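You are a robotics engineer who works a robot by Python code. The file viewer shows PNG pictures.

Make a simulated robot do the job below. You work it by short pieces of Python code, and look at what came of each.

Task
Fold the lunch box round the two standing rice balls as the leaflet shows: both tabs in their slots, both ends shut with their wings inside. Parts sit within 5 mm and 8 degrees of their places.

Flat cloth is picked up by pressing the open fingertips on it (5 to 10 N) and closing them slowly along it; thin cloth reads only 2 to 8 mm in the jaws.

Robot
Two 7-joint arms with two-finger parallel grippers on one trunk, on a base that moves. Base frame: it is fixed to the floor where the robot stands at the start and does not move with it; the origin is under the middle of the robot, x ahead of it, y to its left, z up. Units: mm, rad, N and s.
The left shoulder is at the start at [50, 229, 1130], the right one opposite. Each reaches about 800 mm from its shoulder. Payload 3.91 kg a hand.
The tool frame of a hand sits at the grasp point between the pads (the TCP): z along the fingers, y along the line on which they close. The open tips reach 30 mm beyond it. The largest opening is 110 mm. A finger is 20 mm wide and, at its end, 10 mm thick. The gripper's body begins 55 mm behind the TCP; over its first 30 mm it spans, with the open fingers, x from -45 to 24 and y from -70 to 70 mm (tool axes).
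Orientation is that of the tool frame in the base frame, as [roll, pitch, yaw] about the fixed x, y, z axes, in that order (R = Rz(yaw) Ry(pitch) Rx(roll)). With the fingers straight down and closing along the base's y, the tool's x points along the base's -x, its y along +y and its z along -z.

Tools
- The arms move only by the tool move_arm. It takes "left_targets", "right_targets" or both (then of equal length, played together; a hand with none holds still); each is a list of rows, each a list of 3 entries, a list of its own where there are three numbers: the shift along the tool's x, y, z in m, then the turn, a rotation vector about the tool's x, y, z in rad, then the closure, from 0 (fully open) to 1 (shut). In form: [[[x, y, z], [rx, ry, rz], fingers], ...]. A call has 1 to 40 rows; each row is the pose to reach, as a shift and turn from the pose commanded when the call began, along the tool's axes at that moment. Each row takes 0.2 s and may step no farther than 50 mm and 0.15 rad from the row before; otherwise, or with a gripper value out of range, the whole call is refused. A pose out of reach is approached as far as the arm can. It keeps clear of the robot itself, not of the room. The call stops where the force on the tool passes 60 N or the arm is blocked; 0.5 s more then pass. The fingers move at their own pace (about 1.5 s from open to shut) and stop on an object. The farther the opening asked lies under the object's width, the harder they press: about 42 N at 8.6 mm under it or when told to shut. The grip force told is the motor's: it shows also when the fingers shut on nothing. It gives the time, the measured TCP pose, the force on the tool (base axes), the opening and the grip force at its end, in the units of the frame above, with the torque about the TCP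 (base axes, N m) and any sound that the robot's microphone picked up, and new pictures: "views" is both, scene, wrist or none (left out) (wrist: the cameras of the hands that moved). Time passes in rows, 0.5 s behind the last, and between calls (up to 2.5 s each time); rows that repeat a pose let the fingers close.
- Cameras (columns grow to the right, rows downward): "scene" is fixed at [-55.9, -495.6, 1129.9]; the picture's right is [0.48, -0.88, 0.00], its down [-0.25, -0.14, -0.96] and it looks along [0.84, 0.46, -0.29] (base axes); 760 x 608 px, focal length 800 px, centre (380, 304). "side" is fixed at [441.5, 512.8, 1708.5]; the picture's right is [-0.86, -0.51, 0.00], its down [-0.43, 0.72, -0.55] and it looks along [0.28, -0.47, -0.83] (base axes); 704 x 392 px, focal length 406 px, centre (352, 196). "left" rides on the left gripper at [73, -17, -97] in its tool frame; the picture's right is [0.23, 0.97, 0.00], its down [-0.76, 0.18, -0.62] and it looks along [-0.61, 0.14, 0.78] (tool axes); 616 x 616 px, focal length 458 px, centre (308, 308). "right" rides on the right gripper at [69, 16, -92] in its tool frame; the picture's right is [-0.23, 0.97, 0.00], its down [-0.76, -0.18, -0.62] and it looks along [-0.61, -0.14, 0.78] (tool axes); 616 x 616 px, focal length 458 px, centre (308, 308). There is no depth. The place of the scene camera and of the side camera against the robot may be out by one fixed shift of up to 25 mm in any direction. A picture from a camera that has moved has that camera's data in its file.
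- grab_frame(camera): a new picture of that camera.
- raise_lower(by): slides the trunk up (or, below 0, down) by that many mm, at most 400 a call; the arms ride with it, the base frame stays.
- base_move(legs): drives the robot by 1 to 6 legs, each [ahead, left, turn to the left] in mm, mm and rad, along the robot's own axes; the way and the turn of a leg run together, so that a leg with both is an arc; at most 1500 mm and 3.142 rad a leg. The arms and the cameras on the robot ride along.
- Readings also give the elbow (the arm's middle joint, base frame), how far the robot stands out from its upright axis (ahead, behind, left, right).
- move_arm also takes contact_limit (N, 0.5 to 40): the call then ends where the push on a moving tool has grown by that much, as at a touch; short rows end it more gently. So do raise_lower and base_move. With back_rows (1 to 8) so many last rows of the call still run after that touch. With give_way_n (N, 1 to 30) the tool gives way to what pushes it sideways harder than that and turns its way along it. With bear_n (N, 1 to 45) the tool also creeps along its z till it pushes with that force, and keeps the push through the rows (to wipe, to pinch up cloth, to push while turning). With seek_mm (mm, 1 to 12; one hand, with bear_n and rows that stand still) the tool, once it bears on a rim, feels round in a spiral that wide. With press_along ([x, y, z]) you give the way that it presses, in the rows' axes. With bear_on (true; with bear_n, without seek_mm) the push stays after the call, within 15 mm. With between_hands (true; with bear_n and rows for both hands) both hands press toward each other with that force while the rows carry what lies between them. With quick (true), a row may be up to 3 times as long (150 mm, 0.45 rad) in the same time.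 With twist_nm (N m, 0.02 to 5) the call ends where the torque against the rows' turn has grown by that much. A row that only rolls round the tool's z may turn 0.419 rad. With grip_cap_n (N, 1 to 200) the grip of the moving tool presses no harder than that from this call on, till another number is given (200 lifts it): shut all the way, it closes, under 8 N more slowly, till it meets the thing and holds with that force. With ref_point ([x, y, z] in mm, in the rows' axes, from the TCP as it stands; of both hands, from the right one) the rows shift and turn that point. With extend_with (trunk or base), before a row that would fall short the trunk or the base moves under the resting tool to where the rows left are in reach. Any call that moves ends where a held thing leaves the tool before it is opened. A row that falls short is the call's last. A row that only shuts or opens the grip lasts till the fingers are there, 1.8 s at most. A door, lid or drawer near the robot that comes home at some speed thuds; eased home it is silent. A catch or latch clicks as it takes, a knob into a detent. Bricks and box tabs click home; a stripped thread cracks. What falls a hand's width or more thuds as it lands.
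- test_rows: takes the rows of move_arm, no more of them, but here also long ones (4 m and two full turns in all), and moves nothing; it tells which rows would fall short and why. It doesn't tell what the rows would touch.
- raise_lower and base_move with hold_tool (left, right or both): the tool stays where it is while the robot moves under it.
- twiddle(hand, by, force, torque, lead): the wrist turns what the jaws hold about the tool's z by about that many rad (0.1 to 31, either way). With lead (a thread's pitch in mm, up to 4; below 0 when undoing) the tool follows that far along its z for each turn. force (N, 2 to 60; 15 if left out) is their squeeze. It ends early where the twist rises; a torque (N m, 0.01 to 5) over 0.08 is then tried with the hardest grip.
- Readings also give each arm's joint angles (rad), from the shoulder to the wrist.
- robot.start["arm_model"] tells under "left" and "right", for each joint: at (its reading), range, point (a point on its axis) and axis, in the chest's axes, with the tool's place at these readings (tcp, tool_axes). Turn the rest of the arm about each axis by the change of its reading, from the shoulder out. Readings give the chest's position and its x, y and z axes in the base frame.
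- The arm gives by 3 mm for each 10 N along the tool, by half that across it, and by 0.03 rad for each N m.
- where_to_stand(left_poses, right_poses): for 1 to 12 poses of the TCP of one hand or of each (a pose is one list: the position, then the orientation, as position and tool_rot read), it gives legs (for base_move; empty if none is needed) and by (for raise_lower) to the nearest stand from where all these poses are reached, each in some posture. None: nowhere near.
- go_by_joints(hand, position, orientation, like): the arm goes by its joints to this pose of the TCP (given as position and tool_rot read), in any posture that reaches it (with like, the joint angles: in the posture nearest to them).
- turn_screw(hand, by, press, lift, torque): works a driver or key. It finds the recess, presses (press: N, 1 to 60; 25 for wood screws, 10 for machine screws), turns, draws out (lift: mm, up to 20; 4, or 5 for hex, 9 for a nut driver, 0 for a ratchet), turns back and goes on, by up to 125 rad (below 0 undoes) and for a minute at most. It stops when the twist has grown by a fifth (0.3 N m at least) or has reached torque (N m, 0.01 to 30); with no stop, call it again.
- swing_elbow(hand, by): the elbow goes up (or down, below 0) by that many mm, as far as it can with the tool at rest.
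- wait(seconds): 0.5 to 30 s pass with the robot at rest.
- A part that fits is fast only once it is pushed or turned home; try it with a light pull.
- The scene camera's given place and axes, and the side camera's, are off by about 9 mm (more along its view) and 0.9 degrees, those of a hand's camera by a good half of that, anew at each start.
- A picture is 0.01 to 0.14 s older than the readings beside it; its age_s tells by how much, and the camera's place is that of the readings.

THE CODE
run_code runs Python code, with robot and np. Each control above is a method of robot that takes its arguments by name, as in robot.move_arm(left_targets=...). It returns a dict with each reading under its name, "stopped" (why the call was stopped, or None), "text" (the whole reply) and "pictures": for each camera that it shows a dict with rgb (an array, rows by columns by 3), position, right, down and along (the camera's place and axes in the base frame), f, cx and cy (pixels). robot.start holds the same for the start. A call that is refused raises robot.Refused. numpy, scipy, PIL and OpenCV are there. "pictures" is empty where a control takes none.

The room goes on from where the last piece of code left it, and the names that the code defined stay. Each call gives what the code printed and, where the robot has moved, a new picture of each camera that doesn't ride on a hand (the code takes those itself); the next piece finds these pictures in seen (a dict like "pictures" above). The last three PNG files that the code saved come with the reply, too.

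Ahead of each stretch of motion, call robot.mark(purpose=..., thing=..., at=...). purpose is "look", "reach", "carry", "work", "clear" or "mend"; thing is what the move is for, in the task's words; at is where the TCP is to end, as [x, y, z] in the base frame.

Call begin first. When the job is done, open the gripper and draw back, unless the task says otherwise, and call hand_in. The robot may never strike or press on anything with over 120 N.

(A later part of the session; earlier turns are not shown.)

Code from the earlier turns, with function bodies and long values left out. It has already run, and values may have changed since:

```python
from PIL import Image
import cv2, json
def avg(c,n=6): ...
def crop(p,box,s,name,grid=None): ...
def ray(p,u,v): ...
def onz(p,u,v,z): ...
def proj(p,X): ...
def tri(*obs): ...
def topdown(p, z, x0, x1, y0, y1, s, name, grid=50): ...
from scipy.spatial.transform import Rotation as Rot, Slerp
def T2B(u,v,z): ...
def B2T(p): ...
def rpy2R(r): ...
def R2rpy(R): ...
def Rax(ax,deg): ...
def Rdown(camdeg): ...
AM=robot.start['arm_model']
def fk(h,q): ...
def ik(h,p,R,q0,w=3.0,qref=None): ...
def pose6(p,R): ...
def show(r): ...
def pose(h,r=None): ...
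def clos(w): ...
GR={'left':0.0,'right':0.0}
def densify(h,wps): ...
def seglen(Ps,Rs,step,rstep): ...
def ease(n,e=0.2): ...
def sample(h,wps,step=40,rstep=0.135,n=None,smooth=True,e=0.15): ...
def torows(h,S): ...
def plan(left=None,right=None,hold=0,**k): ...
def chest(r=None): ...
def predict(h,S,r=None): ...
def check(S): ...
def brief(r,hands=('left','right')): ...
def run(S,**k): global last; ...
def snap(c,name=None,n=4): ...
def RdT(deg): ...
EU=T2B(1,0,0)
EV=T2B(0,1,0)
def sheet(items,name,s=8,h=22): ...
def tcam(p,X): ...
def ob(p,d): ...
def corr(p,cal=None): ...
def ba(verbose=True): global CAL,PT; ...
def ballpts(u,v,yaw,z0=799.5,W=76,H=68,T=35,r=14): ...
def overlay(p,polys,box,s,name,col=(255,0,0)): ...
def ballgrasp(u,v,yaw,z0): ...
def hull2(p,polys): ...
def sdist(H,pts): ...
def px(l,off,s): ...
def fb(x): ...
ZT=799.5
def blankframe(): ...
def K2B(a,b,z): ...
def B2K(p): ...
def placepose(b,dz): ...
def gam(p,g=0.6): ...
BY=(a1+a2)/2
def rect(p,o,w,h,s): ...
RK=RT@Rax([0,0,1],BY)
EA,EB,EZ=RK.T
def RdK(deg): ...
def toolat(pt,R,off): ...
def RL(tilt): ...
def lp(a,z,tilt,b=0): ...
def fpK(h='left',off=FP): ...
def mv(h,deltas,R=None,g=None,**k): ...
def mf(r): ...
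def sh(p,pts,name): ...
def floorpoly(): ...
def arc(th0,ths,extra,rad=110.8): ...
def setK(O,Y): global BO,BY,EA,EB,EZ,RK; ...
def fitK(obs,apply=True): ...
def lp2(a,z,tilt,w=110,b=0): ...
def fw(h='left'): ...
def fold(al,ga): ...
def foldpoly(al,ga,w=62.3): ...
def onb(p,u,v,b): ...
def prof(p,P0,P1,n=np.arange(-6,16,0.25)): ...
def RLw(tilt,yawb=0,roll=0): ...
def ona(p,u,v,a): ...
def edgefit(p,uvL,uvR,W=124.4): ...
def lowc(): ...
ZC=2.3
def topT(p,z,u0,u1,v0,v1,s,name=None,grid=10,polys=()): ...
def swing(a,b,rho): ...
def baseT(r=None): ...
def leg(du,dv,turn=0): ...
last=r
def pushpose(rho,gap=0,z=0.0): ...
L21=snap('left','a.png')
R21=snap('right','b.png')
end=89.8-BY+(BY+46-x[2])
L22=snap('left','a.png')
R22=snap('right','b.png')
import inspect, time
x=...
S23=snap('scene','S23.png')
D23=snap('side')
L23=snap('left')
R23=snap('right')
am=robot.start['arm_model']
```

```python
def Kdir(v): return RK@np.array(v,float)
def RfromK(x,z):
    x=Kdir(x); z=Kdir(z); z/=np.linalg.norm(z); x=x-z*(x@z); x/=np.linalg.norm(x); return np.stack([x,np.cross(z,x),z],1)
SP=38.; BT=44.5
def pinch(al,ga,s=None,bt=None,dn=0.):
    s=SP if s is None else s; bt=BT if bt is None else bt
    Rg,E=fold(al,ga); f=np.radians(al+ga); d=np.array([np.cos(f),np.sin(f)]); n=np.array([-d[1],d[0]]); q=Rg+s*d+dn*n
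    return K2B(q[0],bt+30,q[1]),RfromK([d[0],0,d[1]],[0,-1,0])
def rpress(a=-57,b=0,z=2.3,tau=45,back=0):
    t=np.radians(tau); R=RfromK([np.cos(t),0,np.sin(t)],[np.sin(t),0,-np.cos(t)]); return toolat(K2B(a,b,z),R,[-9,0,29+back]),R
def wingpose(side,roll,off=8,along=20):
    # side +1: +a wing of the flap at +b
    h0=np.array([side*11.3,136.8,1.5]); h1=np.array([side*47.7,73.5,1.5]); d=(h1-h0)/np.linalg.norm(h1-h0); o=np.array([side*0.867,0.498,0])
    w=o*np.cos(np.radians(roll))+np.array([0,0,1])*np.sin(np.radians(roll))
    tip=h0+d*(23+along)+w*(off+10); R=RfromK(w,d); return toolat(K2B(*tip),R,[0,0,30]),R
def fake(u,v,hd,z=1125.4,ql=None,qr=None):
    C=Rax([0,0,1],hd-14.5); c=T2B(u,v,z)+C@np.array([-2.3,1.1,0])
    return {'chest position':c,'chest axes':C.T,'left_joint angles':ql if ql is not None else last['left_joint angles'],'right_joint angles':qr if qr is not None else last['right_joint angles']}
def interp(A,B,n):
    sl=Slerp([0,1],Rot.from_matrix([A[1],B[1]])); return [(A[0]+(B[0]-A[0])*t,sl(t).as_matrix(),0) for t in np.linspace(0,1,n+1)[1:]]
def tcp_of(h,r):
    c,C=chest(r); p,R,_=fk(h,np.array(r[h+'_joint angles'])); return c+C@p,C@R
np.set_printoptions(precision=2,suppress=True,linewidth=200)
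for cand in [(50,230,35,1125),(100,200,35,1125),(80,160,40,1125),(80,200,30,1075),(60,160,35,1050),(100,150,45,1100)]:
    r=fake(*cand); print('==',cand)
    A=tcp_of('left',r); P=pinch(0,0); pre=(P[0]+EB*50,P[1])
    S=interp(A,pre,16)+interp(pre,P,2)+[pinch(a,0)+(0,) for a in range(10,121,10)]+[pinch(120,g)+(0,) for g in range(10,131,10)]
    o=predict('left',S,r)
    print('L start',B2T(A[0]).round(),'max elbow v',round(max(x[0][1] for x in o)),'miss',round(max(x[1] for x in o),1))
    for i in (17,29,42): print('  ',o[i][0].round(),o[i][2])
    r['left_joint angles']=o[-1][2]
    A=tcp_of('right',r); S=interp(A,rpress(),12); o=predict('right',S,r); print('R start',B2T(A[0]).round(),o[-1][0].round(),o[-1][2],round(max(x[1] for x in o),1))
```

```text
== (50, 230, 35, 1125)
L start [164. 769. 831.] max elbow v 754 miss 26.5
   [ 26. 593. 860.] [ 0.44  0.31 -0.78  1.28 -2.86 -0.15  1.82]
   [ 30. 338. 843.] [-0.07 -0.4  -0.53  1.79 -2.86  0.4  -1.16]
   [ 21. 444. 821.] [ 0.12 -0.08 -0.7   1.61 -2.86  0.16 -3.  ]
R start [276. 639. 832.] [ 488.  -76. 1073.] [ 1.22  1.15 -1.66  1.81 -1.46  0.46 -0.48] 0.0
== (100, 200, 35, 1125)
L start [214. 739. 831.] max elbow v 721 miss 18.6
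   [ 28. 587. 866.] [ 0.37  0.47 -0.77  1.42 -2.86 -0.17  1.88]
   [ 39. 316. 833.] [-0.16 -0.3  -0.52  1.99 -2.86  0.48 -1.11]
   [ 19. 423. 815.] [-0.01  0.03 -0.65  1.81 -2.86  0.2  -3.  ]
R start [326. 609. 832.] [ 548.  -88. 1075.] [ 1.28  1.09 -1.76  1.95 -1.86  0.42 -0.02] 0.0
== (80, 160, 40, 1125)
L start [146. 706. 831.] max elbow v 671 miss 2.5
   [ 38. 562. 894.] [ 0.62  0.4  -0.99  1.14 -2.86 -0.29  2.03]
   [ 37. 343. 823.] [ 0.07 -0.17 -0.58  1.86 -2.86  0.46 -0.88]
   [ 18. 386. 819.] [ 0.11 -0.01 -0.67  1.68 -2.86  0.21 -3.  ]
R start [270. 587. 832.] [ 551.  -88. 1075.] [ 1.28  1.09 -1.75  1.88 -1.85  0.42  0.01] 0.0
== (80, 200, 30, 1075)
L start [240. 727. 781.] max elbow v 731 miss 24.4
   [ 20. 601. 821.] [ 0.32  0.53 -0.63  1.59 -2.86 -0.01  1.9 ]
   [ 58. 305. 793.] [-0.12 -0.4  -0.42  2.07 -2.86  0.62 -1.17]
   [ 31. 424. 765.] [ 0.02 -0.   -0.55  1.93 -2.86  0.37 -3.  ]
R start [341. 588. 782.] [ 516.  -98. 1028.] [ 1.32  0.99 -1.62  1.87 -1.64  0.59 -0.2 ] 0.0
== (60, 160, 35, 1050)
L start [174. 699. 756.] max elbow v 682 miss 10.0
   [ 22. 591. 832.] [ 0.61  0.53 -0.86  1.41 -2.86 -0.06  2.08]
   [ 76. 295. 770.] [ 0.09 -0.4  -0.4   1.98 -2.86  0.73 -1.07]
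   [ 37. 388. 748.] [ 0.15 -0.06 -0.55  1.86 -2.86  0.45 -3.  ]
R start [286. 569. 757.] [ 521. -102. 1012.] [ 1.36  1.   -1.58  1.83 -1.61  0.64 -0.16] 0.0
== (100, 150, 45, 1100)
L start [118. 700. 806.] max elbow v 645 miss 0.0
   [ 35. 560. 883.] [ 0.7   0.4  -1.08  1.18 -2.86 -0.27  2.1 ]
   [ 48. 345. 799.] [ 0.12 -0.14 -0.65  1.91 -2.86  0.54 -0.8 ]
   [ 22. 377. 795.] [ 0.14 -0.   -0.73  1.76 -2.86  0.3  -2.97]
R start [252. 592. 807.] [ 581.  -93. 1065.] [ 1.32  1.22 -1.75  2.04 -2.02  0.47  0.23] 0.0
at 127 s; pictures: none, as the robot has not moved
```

```python
LO={h:np.array(AM[h]['range']).T[0] for h in('left','right')}; HI={h:np.array(AM[h]['range']).T[1] for h in('left','right')}
def jac(h,q):
    m=AM[h]; R=np.eye(3); t=np.zeros(3); P=[];A=[]
    for i in range(7):
        p=np.array(m['point'][i]); a=np.array(m['axis'][i]); a=a/np.linalg.norm(a)
        P.append(R@p+t); A.append(R@a)
        Ri=cv2.Rodrigues(a*(q[i]-m['at'][i]))[0]; t=t+R@(p-Ri@p); R=R@Ri
    p=R@np.array(m['tcp'])+t; P=np.array(P); A=np.array(A)
    return p,R@np.array(m['tool_axes']).T,np.vstack([np.cross(A,p-P).T,200*A.T]),P
def dls(h,p,R,q,it=6,lam=3.):
    q=np.array(q,float)
    for k in range(it):
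        P,Q,J,pts=jac(h,q); e=np.r_[p-P,200*cv2.Rodrigues(R@Q.T)[0].ravel()]
        if np.linalg.norm(e)<0.05: break
        dq=J.T@np.linalg.solve(J@J.T+lam**2*np.eye(6),e); q=q+dq*min(1,0.3/np.abs(dq).max())
    return q,np.linalg.norm(e),pts
def follow(h,S,r,q):
    c,C=chest(r); Q=[];E=[];W=[];err=0
    for s in S:
        q,e,pts=dls(h,C.T@(s[0]-c),C.T@s[1],q); Q.append(q); E.append(c+C@pts[3]); W.append(c+C@pts[5]); err=max(err,e)
    return np.array(Q),np.array(E),np.array(W),err
def margin(h,Q): return np.minimum(Q-LO[h],HI[h]-Q).min(0)
FP_=[pinch(a,0) for a in range(0,121,8)]+[pinch(120,g) for g in range(8,129,8)]
res=[]
import itertools
t0=time.time()
for u,v,hd,z in itertools.product([20,70,120],[150,220],[15,30,45],[1125,1040]):
    r=fake(u,v,hd,z); c,C=chest(r); best=None
    for q3 in(-0.8,-1.2,-1.6,-2.0):
      for q5,q6,q7 in((-2.3,0.3,1.8),(-2.3,-0.3,1.8),(2.4,-0.4,2.3)):
        q,e,_=dls('left',C.T@(FP_[0][0]-c),C.T@FP_[0][1],[0.6,0.5,q3,1.4,q5,q6,q7],it=30)
        if e>1: continue
        Q,E,W,err=follow('left',FP_,r,q); m=margin('left',Q)
        if err<2 and (best is None or m.min()>best[0]): best=(m.min(),Q[0],Q[-1],B2T(E)[:,1].max(),np.abs(np.diff(Q,axis=0)).max())
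    if best: print(u,v,hd,z,'m %.2f'%best[0],best[1],best[2],'ev %d'%best[3],'dq %.2f'%best[4])
print(time.time()-t0)
```

```text
20 150 15 1125 m 0.02 [ 0.18  0.54 -0.27  1.34  2.84 -0.24  2.43] [ 1.07  0.68 -1.85  1.82  2.33  1.1  -0.7 ] ev 636 dq 0.14
20 150 15 1040 m -0.00 [ 0.22  0.74 -0.35  1.6   2.86 -0.    2.61] [ 1.5   0.67 -2.12  2.03  2.6   1.23 -0.66] ev 671 dq 0.15
20 150 30 1125 m 0.13 [ 0.51  0.33 -0.57  1.05  2.73 -0.31  2.5 ] [ 1.47  0.16 -2.37  1.6   2.55  1.2  -0.31] ev 624 dq 0.12
20 150 30 1040 m -0.03 [ 0.62  0.53 -0.77  1.35  2.87 -0.06  2.61] [ 1.89 -0.03 -2.6   1.8   2.84  1.29 -0.06] ev 653 dq 0.11
20 150 45 1125 m 0.02 [ 0.79 -0.01 -0.77  0.55  2.78 -0.51  2.41] [ 1.55 -0.27 -2.55  1.35  2.64  1.1  -0.04] ev 582 dq 0.15
20 150 45 1040 m -0.19 [ 0.86  0.2  -1.01  0.99  2.9  -0.21  2.59] [ 1.99 -0.53 -2.76  1.56  2.95  1.17  0.31] ev 612 dq 0.09
20 220 15 1125 m 0.08 [ 0.11  0.41 -0.26  1.49  2.78 -0.11  2.36] [ 1.1   0.48 -1.91  1.8   2.42  1.26 -0.77] ev 675 dq 0.13
20 220 15 1040 m 0.00 [ 0.18  0.63 -0.38  1.75  2.79  0.15  2.57] [ 1.55  0.41 -2.18  2.    2.75  1.43 -0.64] ev 717 dq 0.14
20 220 30 1125 m 0.17 [ 0.4   0.26 -0.57  1.23  2.7  -0.17  2.43] [ 1.44 -0.   -2.33  1.59  2.67  1.29 -0.4 ] ev 665 dq 0.12
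20 220 30 1040 m -0.10 [ 0.51  0.44 -0.73  1.5   2.97  0.1   2.39] [ 1.81 -0.11 -2.43  1.79  2.94  1.34 -0.24] ev 693 dq 0.10
20 220 45 1125 m -0.02 [ 0.64  0.01 -0.84  0.87  2.88 -0.3   2.29] [ 1.5  -0.37 -2.47  1.36  2.73  1.15 -0.19] ev 622 dq 0.10
20 220 45 1040 m -0.20 [ 0.75  0.17 -1.    1.19  3.   -0.03  2.4 ] [ 1.98 -0.59 -2.6   1.57  3.06  1.19  0.13] ev 660 dq 0.09
70 150 15 1125 m -0.00 [-0.    0.58 -0.17  1.5   2.86 -0.23  2.41] [ 0.84  0.79 -1.66  1.98  2.22  1.08 -0.83] ev 639 dq 0.15
70 150 15 1040 m -0.02 [ 0.    0.78 -0.2   1.76  2.88 -0.01  2.59] [ 1.25  0.83 -1.9   2.2   2.5   1.22 -0.86] ev 674 dq 0.17
70 150 30 1125 m 0.11 [ 0.36  0.45 -0.54  1.27  2.75 -0.27  2.51] [ 1.37  0.33 -2.25  1.79  2.43  1.23 -0.48] ev 633 dq 0.13
70 150 30 1040 m 0.02 [ 0.47  0.64 -0.69  1.54  2.76 -0.03  2.73] [ 1.86  0.1  -2.55  1.99  2.76  1.39 -0.19] ev 666 dq 0.13
70 150 45 1125 m 0.05 [ 0.64  0.19 -0.82  0.93  2.78 -0.39  2.48] [ 1.56 -0.16 -2.52  1.58  2.59  1.22 -0.14] ev 603 dq 0.11
70 150 45 1040 m -0.11 [ 0.77  0.37 -1.01  1.25  2.93 -0.13  2.6 ] [ 2.01 -0.4  -2.68  1.78  2.88  1.3   0.18] ev 631 dq 0.10
70 220 15 1125 m 0.08 [-0.07  0.45 -0.19  1.64  2.78 -0.11  2.35] [ 0.9   0.58 -1.78  1.95  2.3   1.27 -0.91] ev 678 dq 0.14
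70 220 15 1040 m 0.02 [-0.02  0.67 -0.27  1.9   2.78  0.15  2.56] [ 1.38  0.53 -2.06  2.17  2.62  1.49 -0.82] ev 723 dq 0.15
70 220 30 1125 m 0.17 [ 0.25  0.36 -0.54  1.43  2.7  -0.13  2.45] [ 1.34  0.14 -2.25  1.77  2.55  1.36 -0.55] ev 675 dq 0.13
70 220 30 1040 m -0.03 [ 0.39  0.55 -0.69  1.69  2.84  0.13  2.53] [ 1.79 -0.03 -2.41  1.98  2.89  1.48 -0.32] ev 710 dq 0.12
70 220 45 1125 m 0.07 [ 0.51  0.16 -0.82  1.15  2.75 -0.22  2.42] [ 1.55 -0.32 -2.5   1.58  2.73  1.31 -0.22] ev 650 dq 0.11
70 220 45 1040 m -0.18 [ 0.66  0.32 -0.98  1.43  3.04  0.04  2.37] [ 1.96 -0.45 -2.51  1.78  2.99  1.33 -0.01] ev 677 dq 0.09
120 150 15 1125 m -0.03 [-0.19  0.61 -0.07  1.63  2.89 -0.26  2.39] [ 0.56  0.87 -1.46  2.11  2.1   1.04 -0.93] ev 634 dq 0.17
120 150 15 1040 m -0.03 [-0.23  0.79 -0.04  1.89  2.9  -0.04  2.57] [ 0.95  0.95 -1.68  2.34  2.38  1.2  -1.01] ev 676 dq 0.20
120 150 30 1125 m 0.09 [ 0.21  0.54 -0.48  1.44  2.77 -0.26  2.5 ] [ 1.19  0.52 -2.09  1.95  2.29  1.19 -0.67] ev 635 dq 0.15
120 150 30 1040 m 0.05 [ 0.3   0.74 -0.59  1.7   2.78 -0.03  2.71] [ 1.71  0.35 -2.41  2.16  2.61  1.41 -0.46] ev 669 dq 0.14
120 150 45 1125 m 0.06 [ 0.53  0.34 -0.82  1.17  2.8  -0.33  2.5 ] [ 1.51  0.   -2.46  1.76  2.48  1.28 -0.29] ev 615 dq 0.12
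120 150 45 1040 m -0.10 [ 0.68  0.51 -0.98  1.45  2.96 -0.1   2.58] [ 1.96 -0.24 -2.61  1.97  2.79  1.41  0.01] ev 642 dq 0.11
120 220 15 1125 m 0.07 [-0.24  0.47 -0.1   1.77  2.79 -0.15  2.34] [ 0.65  0.66 -1.61  2.09  2.15  1.23 -1.04] ev 675 dq 0.16
120 220 15 1040 m 0.01 [-0.24  0.68 -0.13  2.03  2.78  0.11  2.54] [ 1.17  0.64 -1.93  2.31  2.47  1.52 -1.  ] ev 726 dq 0.18
120 220 30 1125 m 0.15 [ 0.1   0.45 -0.48  1.59  2.71 -0.13  2.44] [ 1.18  0.3  -2.13  1.93  2.4   1.37 -0.74] ev 677 dq 0.14
120 220 30 1040 m 0.04 [ 0.24  0.66 -0.63  1.85  2.7   0.13  2.68] [ 1.72  0.07 -2.38  2.14  2.8   1.6  -0.44] ev 721 dq 0.14
120 220 45 1125 m 0.09 [ 0.4   0.3  -0.81  1.36  2.77 -0.18  2.43] [ 1.48 -0.17 -2.44  1.77  2.62  1.4  -0.37] ev 661 dq 0.12
120 220 45 1040 m -0.11 [ 0.56  0.46 -0.96  1.62  2.9   0.07  2.52] [ 1.98 -0.41 -2.51  1.97  2.97  1.48 -0.04] ev 695 dq 0.10
23.994502782821655
at 127 s; pictures: none, as the robot has not moved
```

```python
def dlsl(h,p,R,q,it=8,lam=3.,mg=0.05):
    q=np.array(q,float); lo=LO[h]+mg; hi=HI[h]-mg
    for k in range(it):
        P,Q,J,pts=jac(h,q); e=np.r_[p-P,200*cv2.Rodrigues(R@Q.T)[0].ravel()]
        if np.linalg.norm(e)<0.05: break
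        w=np.ones(7)
        for _ in range(3):
            Jw=J*w; dq=Jw.T@np.linalg.solve(Jw@Jw.T+lam**2*np.eye(6),e)
            bad=((q<=lo+1e-6)&(dq<0))|((q>=hi-1e-6)&(dq>0))
            if not bad.any(): break
            w[bad]=0
        q=np.clip(q+dq*min(1,0.3/max(np.abs(dq).max(),1e-9)),lo,hi)
    return q,np.linalg.norm(e),pts
def followl(h,S,r,q):
    c,C=chest(r); Q=[];E=[];W=[];err=0
    for s in S:
        q,e,pts=dlsl(h,C.T@(s[0]-c),C.T@s[1],q); Q.append(q); E.append(c+C@pts[3]); W.append(c+C@pts[5]); err=max(err,e)
    return np.array(Q),np.array(E),np.array(W),err
FP_=[pinch(a,0) for a in range(0,121,12)]+[pinch(120,g) for g in np.linspace(12,124,10)]
t0=time.time(); out=[]
for u,v,hd,z in itertools.product([40,110,170],[80,150,220],[30,45,60],[900,970,1040,1125]):
    r=fake(u,v,hd,z); c,C=chest(r); best=None
    for q3 in(-1.0,-1.5,-2.0):
      for q5,q6,q7 in((-2.2,0.3,1.8),(-2.2,-0.4,2.2)):
        q,e,_=dlsl('left',C.T@(FP_[0][0]-c),C.T@FP_[0][1],[1.2,0.5,q3,1.3,q5,q6,q7],it=25)
        if e>1 or q[4]>0: continue
        Q,E,W,err=followl('left',FP_,r,q); m=margin('left',Q); ev=B2T(E)[:,1].max()
        if err<1 and ev<695 and (best is None or m.min()>best[0]): best=(m.min(),Q[0],Q[10],Q[-1],ev,np.abs(np.diff(Q,axis=0)).max())
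    if best: out.append(((u,v,hd,z),best))
    if time.time()-t0>100: print('cut',u,v); break
for k,b in sorted(out,key=lambda x:-x[1][0])[:25]: print(k,'m %.2f'%b[0],b[1],b[2],b[3],'ev %d'%b[4],'dq %.2f'%b[5])
print(len(out),time.time()-t0)
```

```text
(40, 80, 30, 1040) m 0.05 [ 0.93  0.74 -1.28  1.21 -2.24 -0.32  1.84] [ 0.33 -0.01 -0.35  1.96 -2.81  0.71 -0.67] [ 0.26  0.11 -0.43  1.85 -2.81  0.47 -2.78] ev 574 dq 0.48
(40, 80, 30, 1125) m 0.05 [ 0.88  0.58 -1.38  0.89 -2.31 -0.55  1.92] [ 0.24  0.11 -0.45  1.82 -2.81  0.41 -0.62] [ 0.22  0.17 -0.52  1.65 -2.81  0.18 -2.76] ev 558 dq 0.37
(40, 80, 45, 970) m 0.05 [ 1.37  0.39 -1.81  1.01 -1.99 -0.39  1.97] [ 0.72 -0.03 -0.69  1.76 -2.81  0.73 -0.34] [ 0.59 -0.   -0.71  1.7  -2.81  0.56 -2.59] ev 560 dq 0.60
(40, 80, 45, 1040) m 0.05 [ 1.24  0.28 -1.82  0.79 -2.1  -0.53  2.04] [ 0.57 -0.01 -0.7   1.7  -2.81  0.56 -0.45] [ 0.51  0.04 -0.76  1.6  -2.81  0.36 -2.63] ev 550 dq 0.45
(40, 80, 60, 900) m 0.05 [ 1.57 -0.13 -2.18  0.58 -2.03 -0.54  2.48] [ 1.44 -0.03 -1.33  1.49 -2.81  0.47  0.51] [ 1.09 -0.08 -1.15  1.49 -2.81  0.46 -2.05] ev 505 dq 0.30
(40, 150, 45, 1125) m 0.05 [ 0.94  0.18 -1.47  0.74 -2.38 -0.5   1.91] [ 0.24 -0.23 -0.65  1.62 -2.81  0.4  -0.86] [ 0.27 -0.12 -0.75  1.45 -2.81  0.17 -2.92] ev 566 dq 0.39
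(110, 80, 30, 970) m 0.05 [ 0.73  0.99 -0.95  1.62 -2.32 -0.11  1.89] [ 0.35  0.04 -0.29  2.27 -2.81  1.02 -0.56] [ 0.2   0.16 -0.35  2.21 -2.81  0.76 -2.71] ev 598 dq 0.73
(110, 80, 30, 1040) m 0.05 [ 0.66  0.91 -1.01  1.47 -2.39 -0.27  1.88] [ 0.18  0.14 -0.34  2.21 -2.81  0.75 -0.57] [ 0.08  0.23 -0.39  2.09 -2.81  0.49 -2.74] ev 575 dq 0.47
(110, 80, 30, 1125) m 0.05 [ 0.64  0.78 -1.12  1.19 -2.43 -0.48  1.88] [ 0.05  0.23 -0.41  2.06 -2.81  0.43 -0.59] [ 0.02  0.28 -0.47  1.89 -2.81  0.19 -2.75] ev 559 dq 0.36
(110, 80, 45, 970) m 0.05 [ 1.28  0.64 -1.65  1.34 -2.   -0.31  1.81] [ 0.64  0.14 -0.7   2.04 -2.81  0.82 -0.25] [ 0.46  0.15 -0.69  1.99 -2.81  0.64 -2.56] ev 575 dq 0.56
(110, 80, 45, 1040) m 0.05 [ 1.16  0.56 -1.67  1.17 -2.11 -0.44  1.86] [ 0.44  0.13 -0.68  1.98 -2.81  0.64 -0.41] [ 0.35  0.18 -0.72  1.88 -2.81  0.43 -2.62] ev 564 dq 0.44
(110, 80, 45, 1125) m 0.05 [ 1.03  0.4  -1.71  0.83 -2.22 -0.65  1.96] [ 0.32  0.18 -0.73  1.84 -2.81  0.38 -0.48] [ 0.29  0.22 -0.8   1.68 -2.81  0.15 -2.65] ev 547 dq 0.36
(110, 80, 60, 900) m 0.05 [ 1.6   0.21 -1.99  1.08 -1.98 -0.42  2.16] [ 1.38  0.16 -1.28  1.81 -2.81  0.6   0.51] [ 1.    0.1  -1.1   1.8  -2.81  0.58 -2.06] ev 535 dq 0.35
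(110, 80, 60, 970) m 0.05 [ 1.44  0.16 -1.98  0.95 -2.04 -0.51  2.13] [ 0.97  0.09 -1.09  1.8  -2.81  0.59  0.08] [ 0.75  0.07 -1.05  1.75 -2.81  0.47 -2.31] ev 533 dq 0.43
(110, 80, 60, 1040) m 0.05 [ 1.28  0.06 -2.    0.71 -2.13 -0.63  2.18] [ 0.74  0.06 -1.04  1.75 -2.81  0.47 -0.16] [ 0.62  0.08 -1.06  1.64 -2.81  0.3  -2.43] ev 524 dq 0.40
(110, 150, 45, 1125) m 0.05 [ 0.77  0.43 -1.29  1.13 -2.45 -0.39  1.8 ] [ 0.08 -0.1  -0.65  1.9  -2.81  0.47 -0.85] [ 0.1   0.02 -0.74  1.73 -2.81  0.23 -2.93] ev 575 dq 0.38
(110, 150, 60, 1040) m 0.05 [ 1.12  0.18 -1.63  1.08 -2.24 -0.34  1.88] [ 0.31 -0.27 -0.83  1.83 -2.81  0.68 -0.73] [ 0.32 -0.13 -0.93  1.73 -2.81  0.44 -2.8 ] ev 571 dq 0.49
(110, 150, 60, 1125) m 0.05 [ 1.01  0.02 -1.74  0.7  -2.34 -0.59  2.  ] [ 0.31 -0.11 -0.95  1.69 -2.81  0.39 -0.64] [ 0.32 -0.05 -1.03  1.53 -2.81  0.16 -2.76] ev 550 dq 0.37
(170, 80, 30, 1040) m 0.05 [ 0.4   1.04 -0.79  1.63 -2.47 -0.28  1.93] [ 0.04  0.29 -0.31  2.41 -2.81  0.74 -0.47] [-0.1   0.35 -0.35  2.27 -2.81  0.47 -2.69] ev 569 dq 0.45
(170, 80, 30, 1125) m 0.05 [ 0.41  0.9  -0.92  1.37 -2.52 -0.48  1.91] [-0.12  0.35 -0.36  2.24 -2.81  0.4  -0.55] [-0.16  0.39 -0.42  2.05 -2.81  0.16 -2.73] ev 554 dq 0.36
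(170, 80, 45, 900) m 0.05 [ 1.37  0.89 -1.61  1.65 -1.9  -0.18  1.76] [ 1.18  0.57 -1.05  2.26 -2.81  0.87  0.46] [ 0.62  0.35 -0.72  2.26 -2.81  0.85 -2.25] ev 584 dq 0.42
(170, 80, 45, 970) m 0.05 [ 1.21  0.84 -1.59  1.55 -2.02 -0.3   1.77] [ 0.59  0.33 -0.71  2.26 -2.81  0.85 -0.12] [ 0.36  0.3  -0.66  2.2  -2.81  0.67 -2.49] ev 577 dq 0.51
(170, 80, 45, 1040) m 0.05 [ 1.07  0.75 -1.57  1.39 -2.16 -0.42  1.82] [ 0.34  0.29 -0.66  2.2  -2.81  0.67 -0.35] [ 0.22  0.33 -0.69  2.08 -2.81  0.44 -2.59] ev 567 dq 0.43
(170, 80, 45, 1125) m 0.05 [ 0.95  0.61 -1.62  1.1  -2.26 -0.61  1.88] [ 0.19  0.33 -0.7   2.05 -2.81  0.39 -0.46] [ 0.15  0.36 -0.76  1.87 -2.81  0.16 -2.65] ev 552 dq 0.35
(170, 80, 60, 900) m 0.05 [ 1.59  0.43 -1.93  1.34 -1.97 -0.38  2.04] [ 1.37  0.34 -1.27  2.04 -2.81  0.66  0.56] [ 0.95  0.26 -1.09  2.03 -2.81  0.64 -2.01] ev 545 dq 0.34
31 38.50796627998352
at 127 s; pictures: none, as the robot has not moved
```

```python
pL,RL=pose('left'); pR,RR=pose('right')
tipR=B2K(pR+RR@np.array([0,0,30.])); print(tipR, (RR.T@RK).round(2))
hov=rpress(-72,0,34)
Rm=Slerp([0,1],Rot.from_matrix([RR,hov[1]]))([0.15,0.65]).as_matrix()
WR=[(pR+EZ*16,RR,1),(toolat(K2B(5,-97,38),Rm[0],[0,0,30]),Rm[0],1),(toolat(K2B(-66,-70,50),Rm[1],[0,0,30]),Rm[1],1),(hov[0],hov[1],1)]
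RL2=Rax(EV,-12)@RL
WL=[(pL+EZ*14+EU*2,RL,GR['left']),(pL+EZ*45+EU*2-EV*8,RL,clos(70)),(pL+EZ*75-EV*30+EU*5,RL2,clos(45))]
S=plan(left=WL,right=WR,step=30); check(S)
for h in S: print([B2K(p+R@np.array([0,0,30])).round().tolist() for p,R,g in S[h]])
print([x[0].round().tolist() for x in predict('left',S['left'])])
```

```text
[ 36.87 -87.9    4.89] [[ 0.95 -0.03  0.3 ]
 [ 0.01 -0.99 -0.11]
 [ 0.3   0.11 -0.95]]
test: every row is in reach rows [8, 8]
left elbow max v 680 end elbow [ 313.95  680.12 1153.01] miss 0.0 q [ 2.09  1.37 -2.26  2.06 -1.58  1.15  2.62]
right elbow max v 66 end elbow [ 676.91 -108.14 1002.1 ] miss 0.0 q [ 1.15  0.35 -1.66  2.1  -2.42  0.88  0.57]
[[189.0, -37.0, 10.0], [188.0, -38.0, 23.0], [185.0, -38.0, 36.0], [180.0, -38.0, 48.0], [176.0, -40.0, 58.0], [170.0, -43.0, 67.0], [163.0, -46.0, 75.0], [159.0, -48.0, 78.0]]
[[37.0, -88.0, 21.0], [13.0, -95.0, 36.0], [-15.0, -98.0, 42.0], [-46.0, -89.0, 47.0], [-65.0, -72.0, 50.0], [-70.0, -49.0, 49.0], [-70.0, -20.0, 44.0], [-65.0, 0.0, 40.0]]
[[360.0, 675.0, 1155.0], [357.0, 675.0, 1157.0], [353.0, 675.0, 1160.0], [351.0, 675.0, 1163.0], [339.0, 677.0, 1160.0], [328.0, 679.0, 1158.0], [318.0, 680.0, 1155.0], [314.0, 680.0, 1153.0]]
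at 127 s; pictures: scene, side
```

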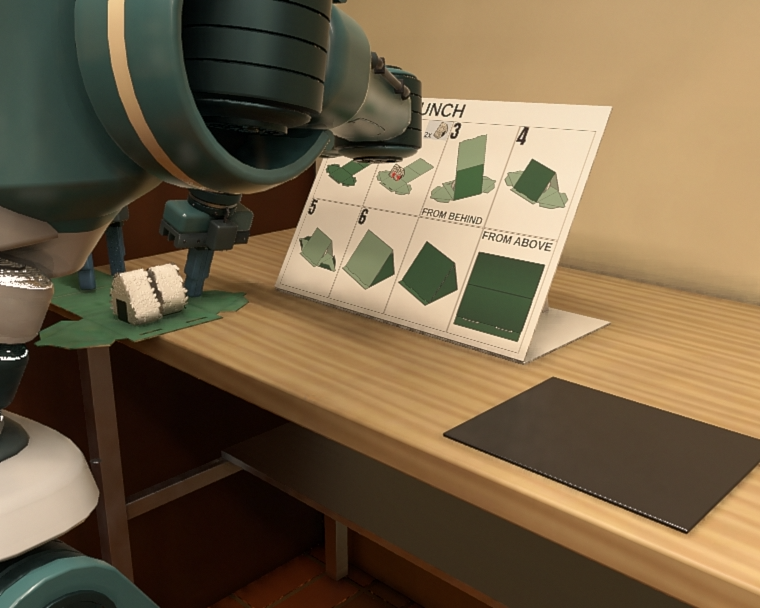

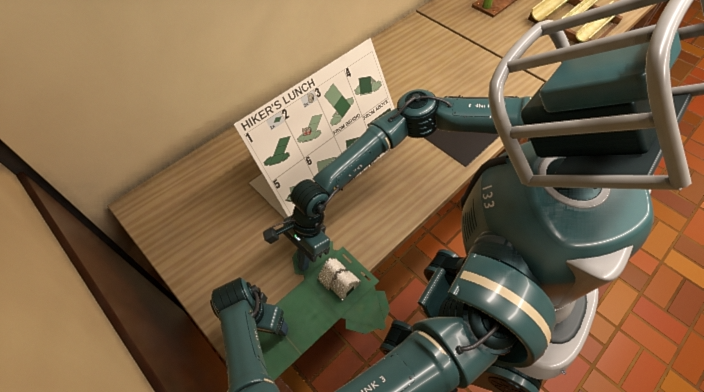

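```python
robot.mark(purpose='reach',thing='lunch box floor, at its lip',at=hov[0].tolist())
r=run(S)
R24=snap('right','R24.png'); L24=snap('left','L24.png')
```

```text
t 128.7 stopped None | sound: []
left T [625.72 554.01 905.3 ] rpy [3.019, 0.177, 1.898] F_T [ 0.37 -0.63 -0.4 ] tq [0.01, 0.01, 0.01] w 45.1 g 0.3 elbowT [ 312.  682. 1143.] q [1.909, 1.388, -2.066, 2.058, -1.611, 1.185, 2.625]
right T [577.63 307.42 857.2 ] rpy [3.133, -0.786, 1.299] F_T [-0.92 -0.03  0.3 ] tq [-0.02, -0.01, 0.01] w 0.0 g 32.4 elbowT [ 681. -108. 1012.] q [1.176, 0.342, -1.705, 2.1, -2.45, 0.85, 0.613]
at 129 s; pictures: scene, side, R24.png, L24.png
```

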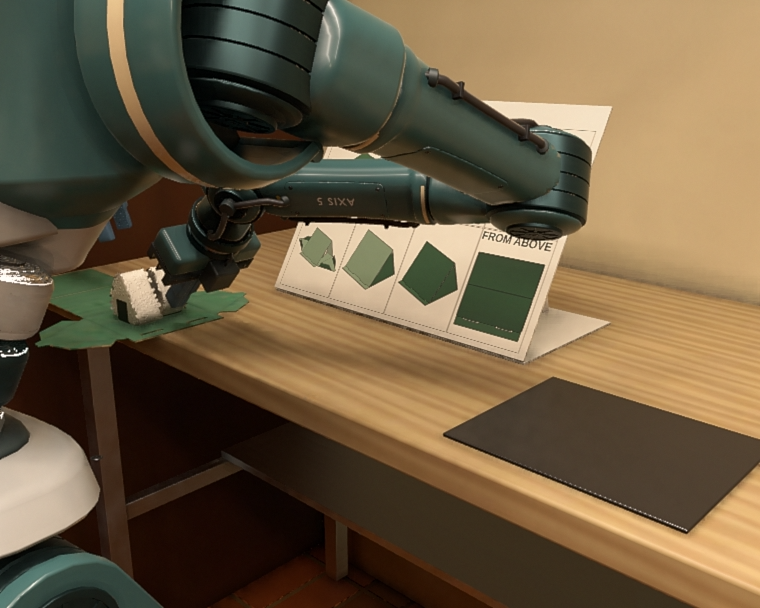

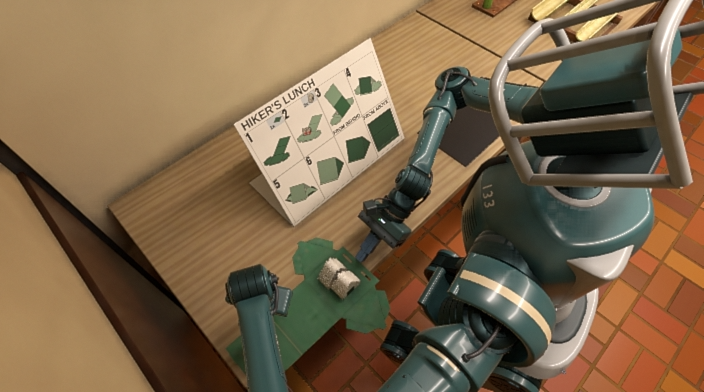

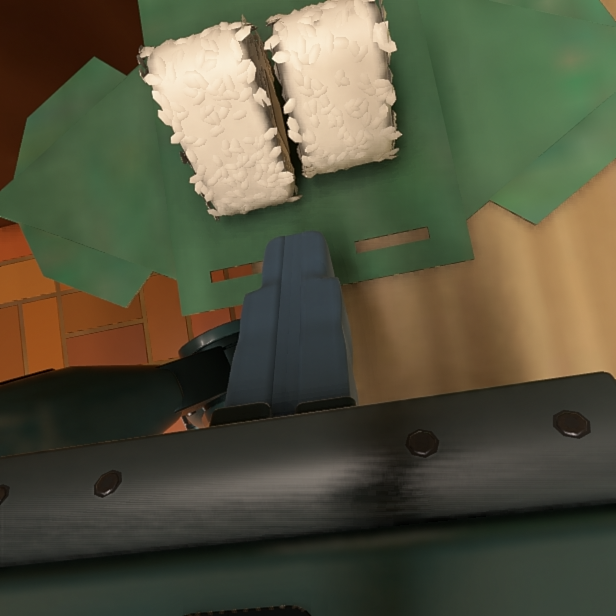

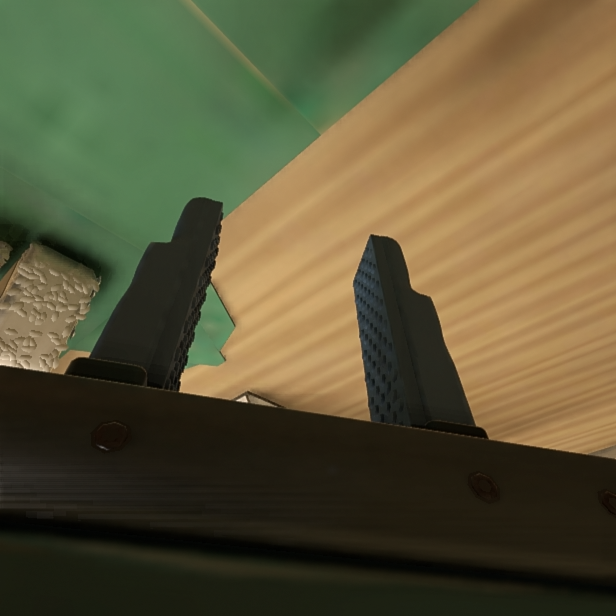

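```python
x=fitK([(R24,'lipR',(473,259)),(R24,'lipL',(183,316)),(R24,'sRo0',(430,239)),(R24,'sRi0',(428,227.5)),(R24,'sRo1',(358,253)),(R24,'sRi1',(356,241.5)),(R24,'sLo0',(211,281.5)),(R24,'sLi0',(210,270.5)),(L24,'ABR',(322,134))])
def flappoly(s,z=1.8): return [K2B(a,s*b,z) for a,b in [(53.5,63),(47.7,73.5),(61.7,88.3),(39.6,126.4),(11.3,136.8),(5,148),(-5,148),(-11.3,136.8),(-39.6,126.4),(-61.7,88.3),(-47.7,73.5),(-53.5,63)]]
def ballsK(bs=(22,-22),da=(0,0)):
    out=[]
    for b,a in zip(bs,da):
        T=B2T(K2B(a,b,0)); out+=ballpts(T[0],T[1],BY,z0=ZT+ZC,W=61,H=59,T=31,r=12)
    return out
overlay(R24,floorpoly()+[flappoly(1),flappoly(-1)]+ballsK(),(0,0,616,380),2,'a.png')
D24=snap('side'); overlay(D24,floorpoly()+[flappoly(1),flappoly(-1)]+ballsK(),(200,210,440,392),5,'b.png')
```

```text
blank [581.09 393.57  89.34] res 1.2
at 129 s; pictures: a.png, b.png
```

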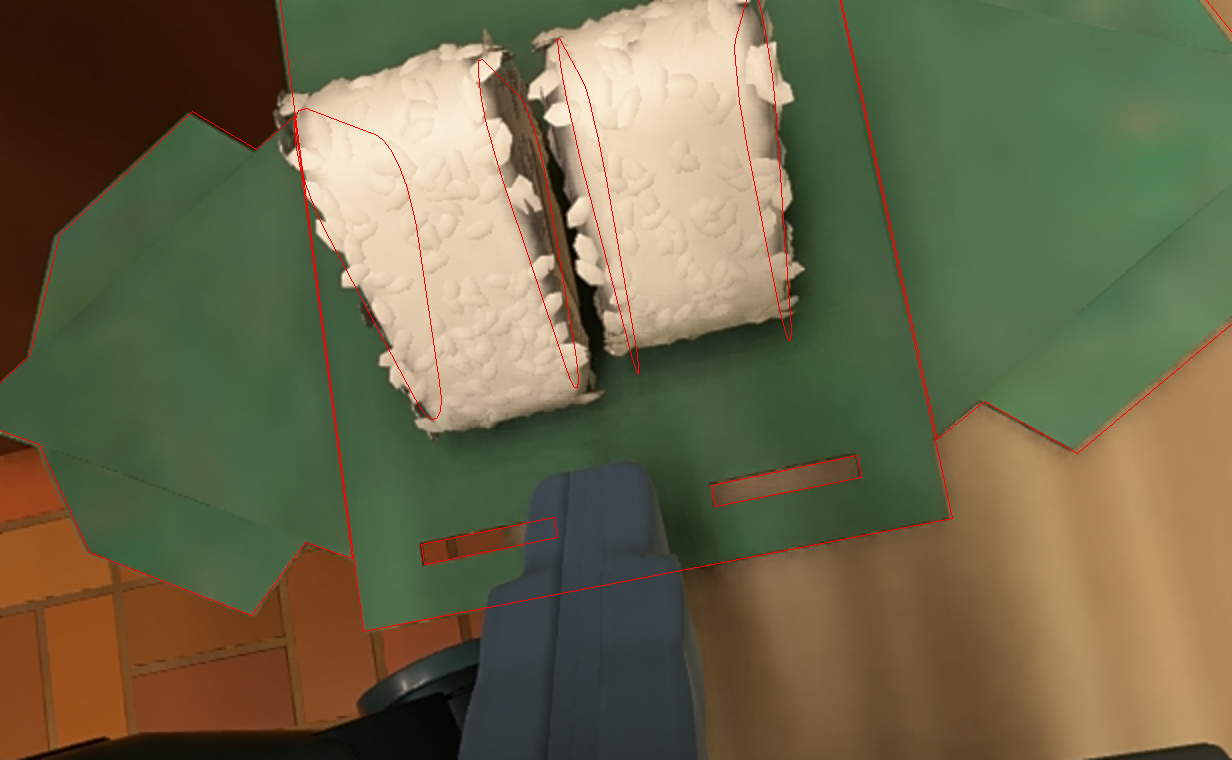

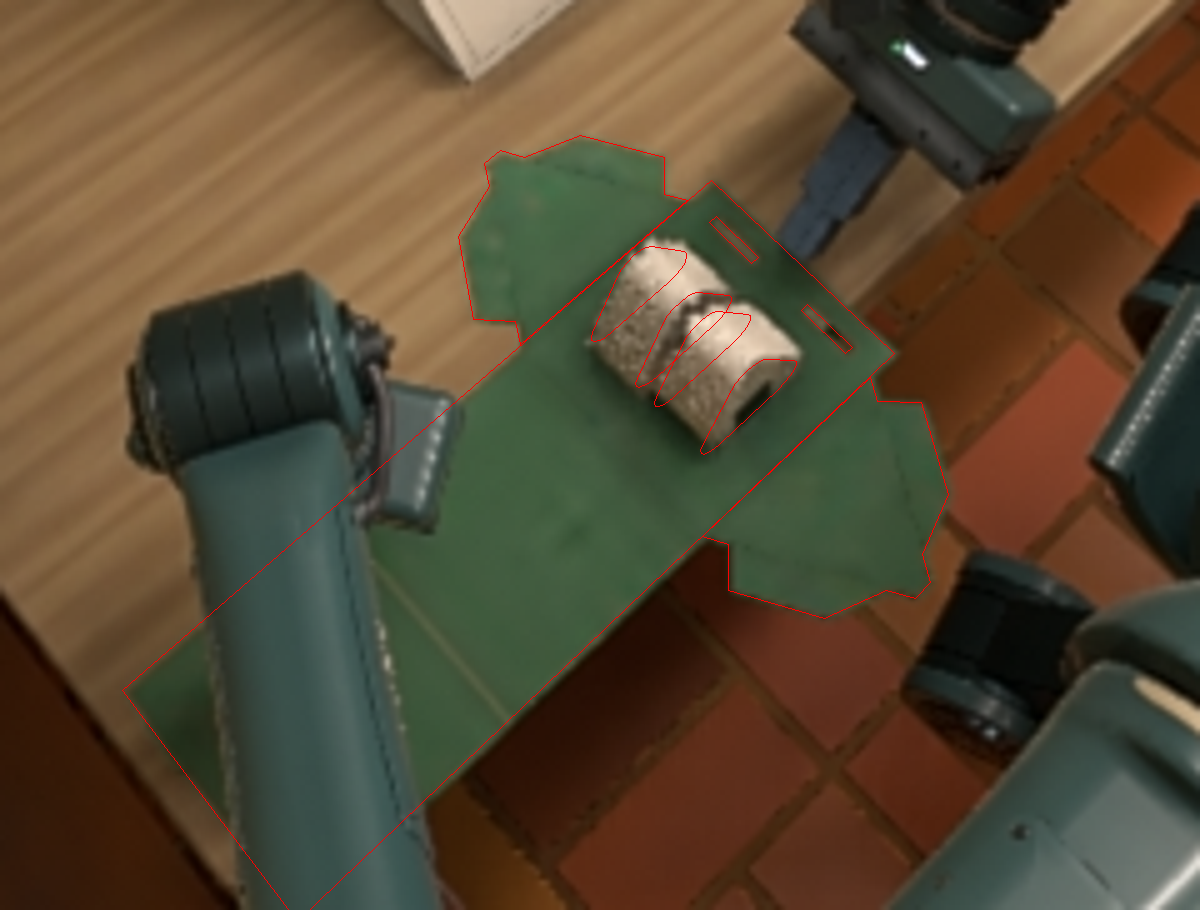

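```python
S24=snap('scene'); 
overlay(S24,floorpoly()+ballsK(),(90,240,230,350),8,'a.png')
overlay(L24,ballsK(),(0,200,200,400),4,'b.png')
overlay(R23,ballsK(),(0,250,260,470),4,'c.png')
```

```text
at 129 s; pictures: a.png, b.png, c.png
```

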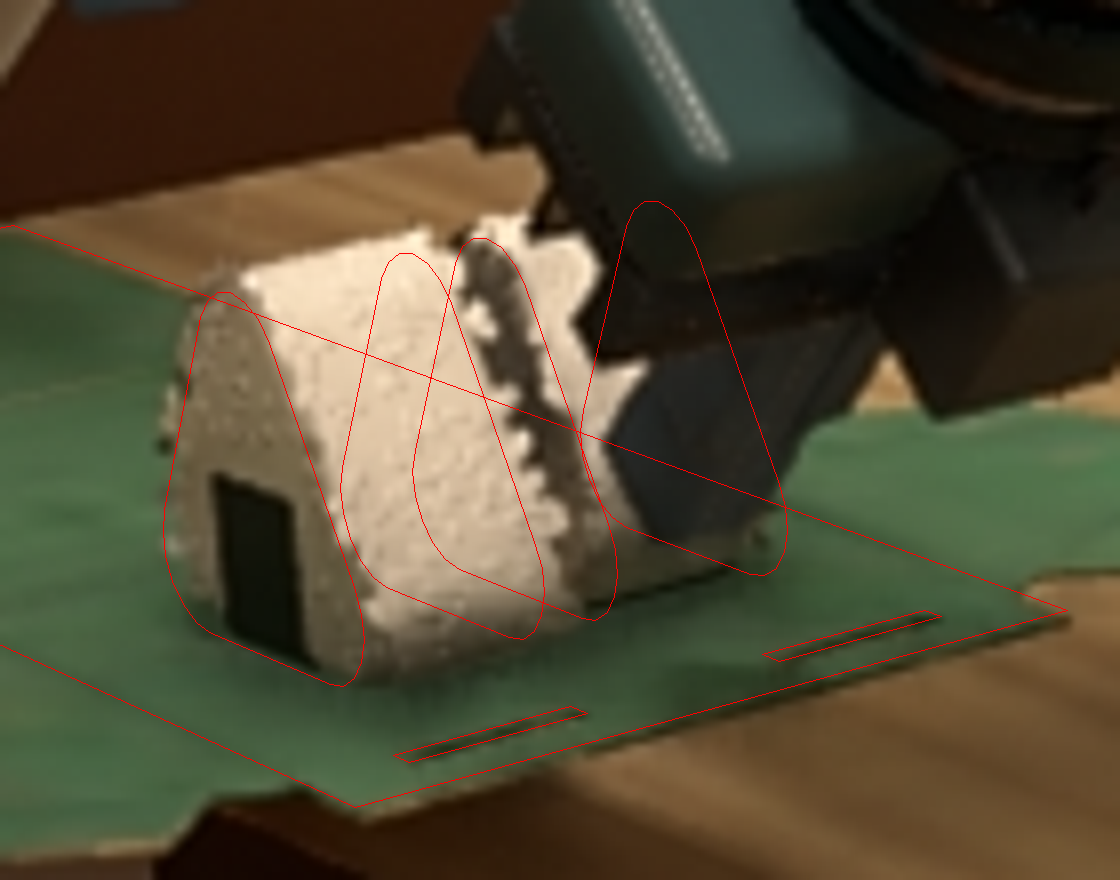

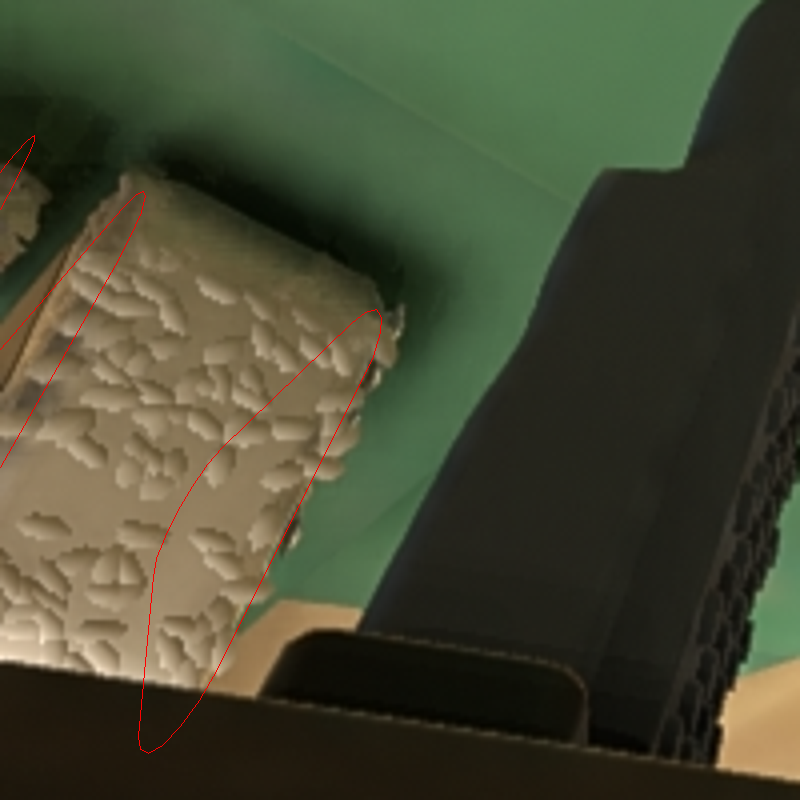

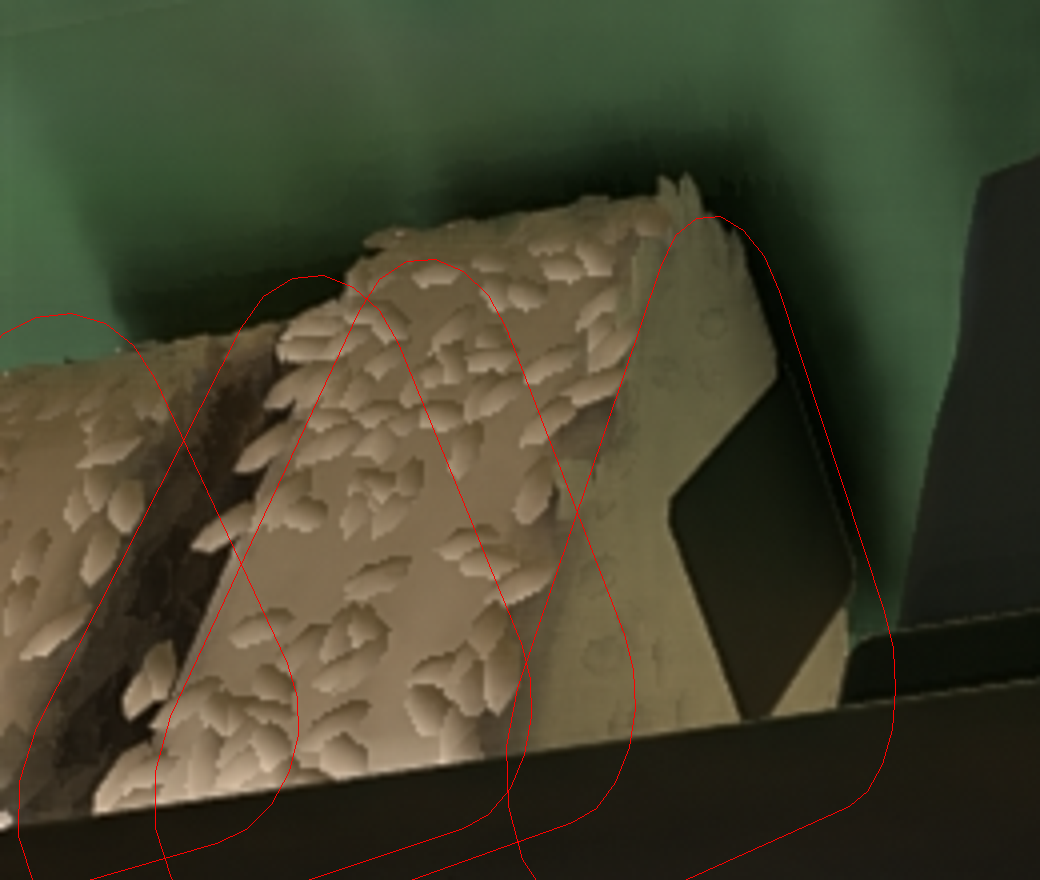

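```python
bt,hd=baseT()
lg=leg(120-bt[0],85-bt[1],np.radians(43-hd)); print(lg)
robot.mark(purpose='reach',thing='lunch box roof, at its overhanging side edge',at=pinch(0,0)[0].tolist())
r=robot.base_move(legs=[lg],hold_tool='right'); last=r; brief(r); print(baseT(), r['chest position'])
```

```text
[-184.4829030542506, 37.62945949151459, 0.550418836818384]
t 133.7 stopped None | sound: []
left T [179.14 611.33 906.4 ] rpy [3.02, 0.177, 2.451] F_T [0.04 0.63 0.6 ] tq [0.0, -0.01, 0.0] w 45.1 g 0.1 elbowT [-151.  557. 1144.] q [1.911, 1.388, -2.065, 2.058, -1.607, 1.189, 2.623]
right T [579.87 309.13 857.1 ] rpy [-3.141, -0.787, 1.298] F_T [-0.39  0.72 -0.3 ] tq [0.03, 0.03, 0.01] w 0.0 g 32.4 elbowT [ 614. -113. 1074.] q [1.293, 1.012, -1.691, 1.976, -2.143, 0.55, 0.4]
(array([120.02,  88.68]), np.float64(43.491664433619654)) [139.4, 53.3, 1127.3]
at 134 s; pictures: scene, side
```

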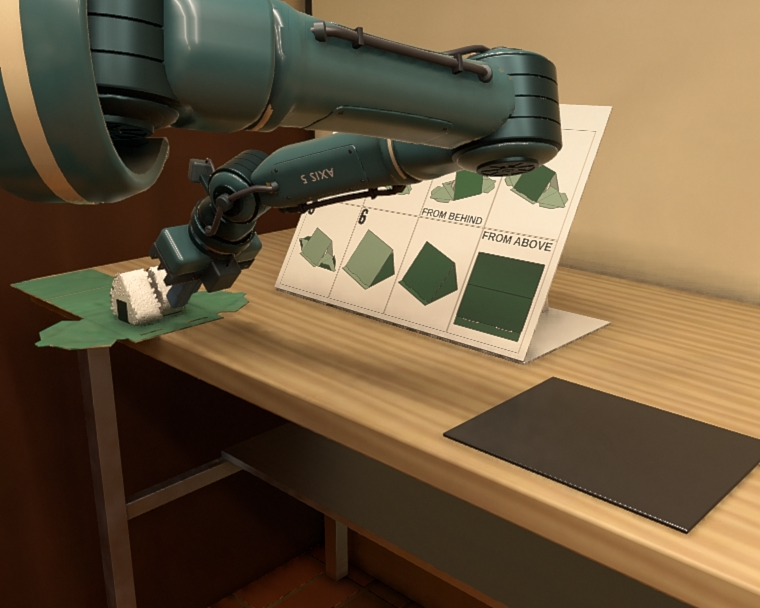

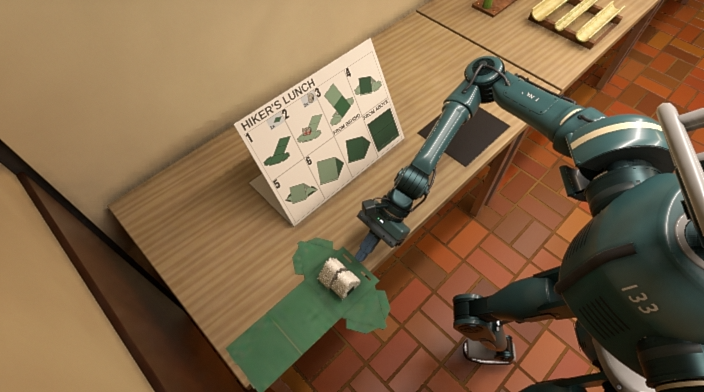

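```python
R25=snap('right'); overlay(R25,floorpoly()+[flappoly(1),flappoly(-1)],(0,0,616,380),1.5,'a.png')
pre=pinch(0,0,bt=84)
pL,RL=pose('left')
WL=[(pre[0]+EB*70+EZ*22,Slerp([0,1],Rot.from_matrix([RL,pre[1]]))(0.8).as_matrix(),clos(30)),(pre[0],pre[1],clos(26))]
hv=rpress(-60,0,9)
S=plan(left=WL,right=[(hv[0],hv[1],1)],step=42); check(S)
o=predict('left',S['left']); print([x[0].round().tolist() for x in o]); print(o[-1][2])
full=[(pre[0],pre[1],.8),pinch(0,0)+(.8,)]+[pinch(a,0)+(.8,) for a in range(10,121,10)]+[pinch(120,g)+(.8,) for g in np.linspace(12.5,125,10)]
t=robot.test_rows(left_targets=torows('left',S['left'][:-1]+full)); print(t['text'])
```

```text
test: every row is in reach rows [15, 15]
left elbow max v 576 end elbow [ 16.82 519.05 920.52] miss 0.0 q [ 0.65  0.59 -1.08  1.16 -2.86 -0.45  2.16]
right elbow max v -98 end elbow [ 614.5   -98.04 1064.15] miss 0.0 q [ 1.25  0.96 -1.7   1.91 -2.18  0.51  0.4 ]
[[-153.0, 557.0, 1141.0], [-153.0, 557.0, 1140.0], [-150.0, 559.0, 1137.0], [-144.0, 562.0, 1135.0], [-136.0, 567.0, 1131.0], [-125.0, 572.0, 1124.0], [-113.0, 576.0, 1110.0], [-109.0, 574.0, 1077.0], [-107.0, 562.0, 1028.0], [-97.0, 546.0, 986.0], [-80.0, 535.0, 958.0], [-57.0, 528.0, 939.0], [-28.0, 524.0, 927.0], [-0.0, 521.0, 922.0], [17.0, 519.0, 921.0]]
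[ 0.65  0.59 -1.08  1.16 -2.86 -0.45  2.16]
every row is in reach
at 134 s; pictures: scene, side, a.png
```

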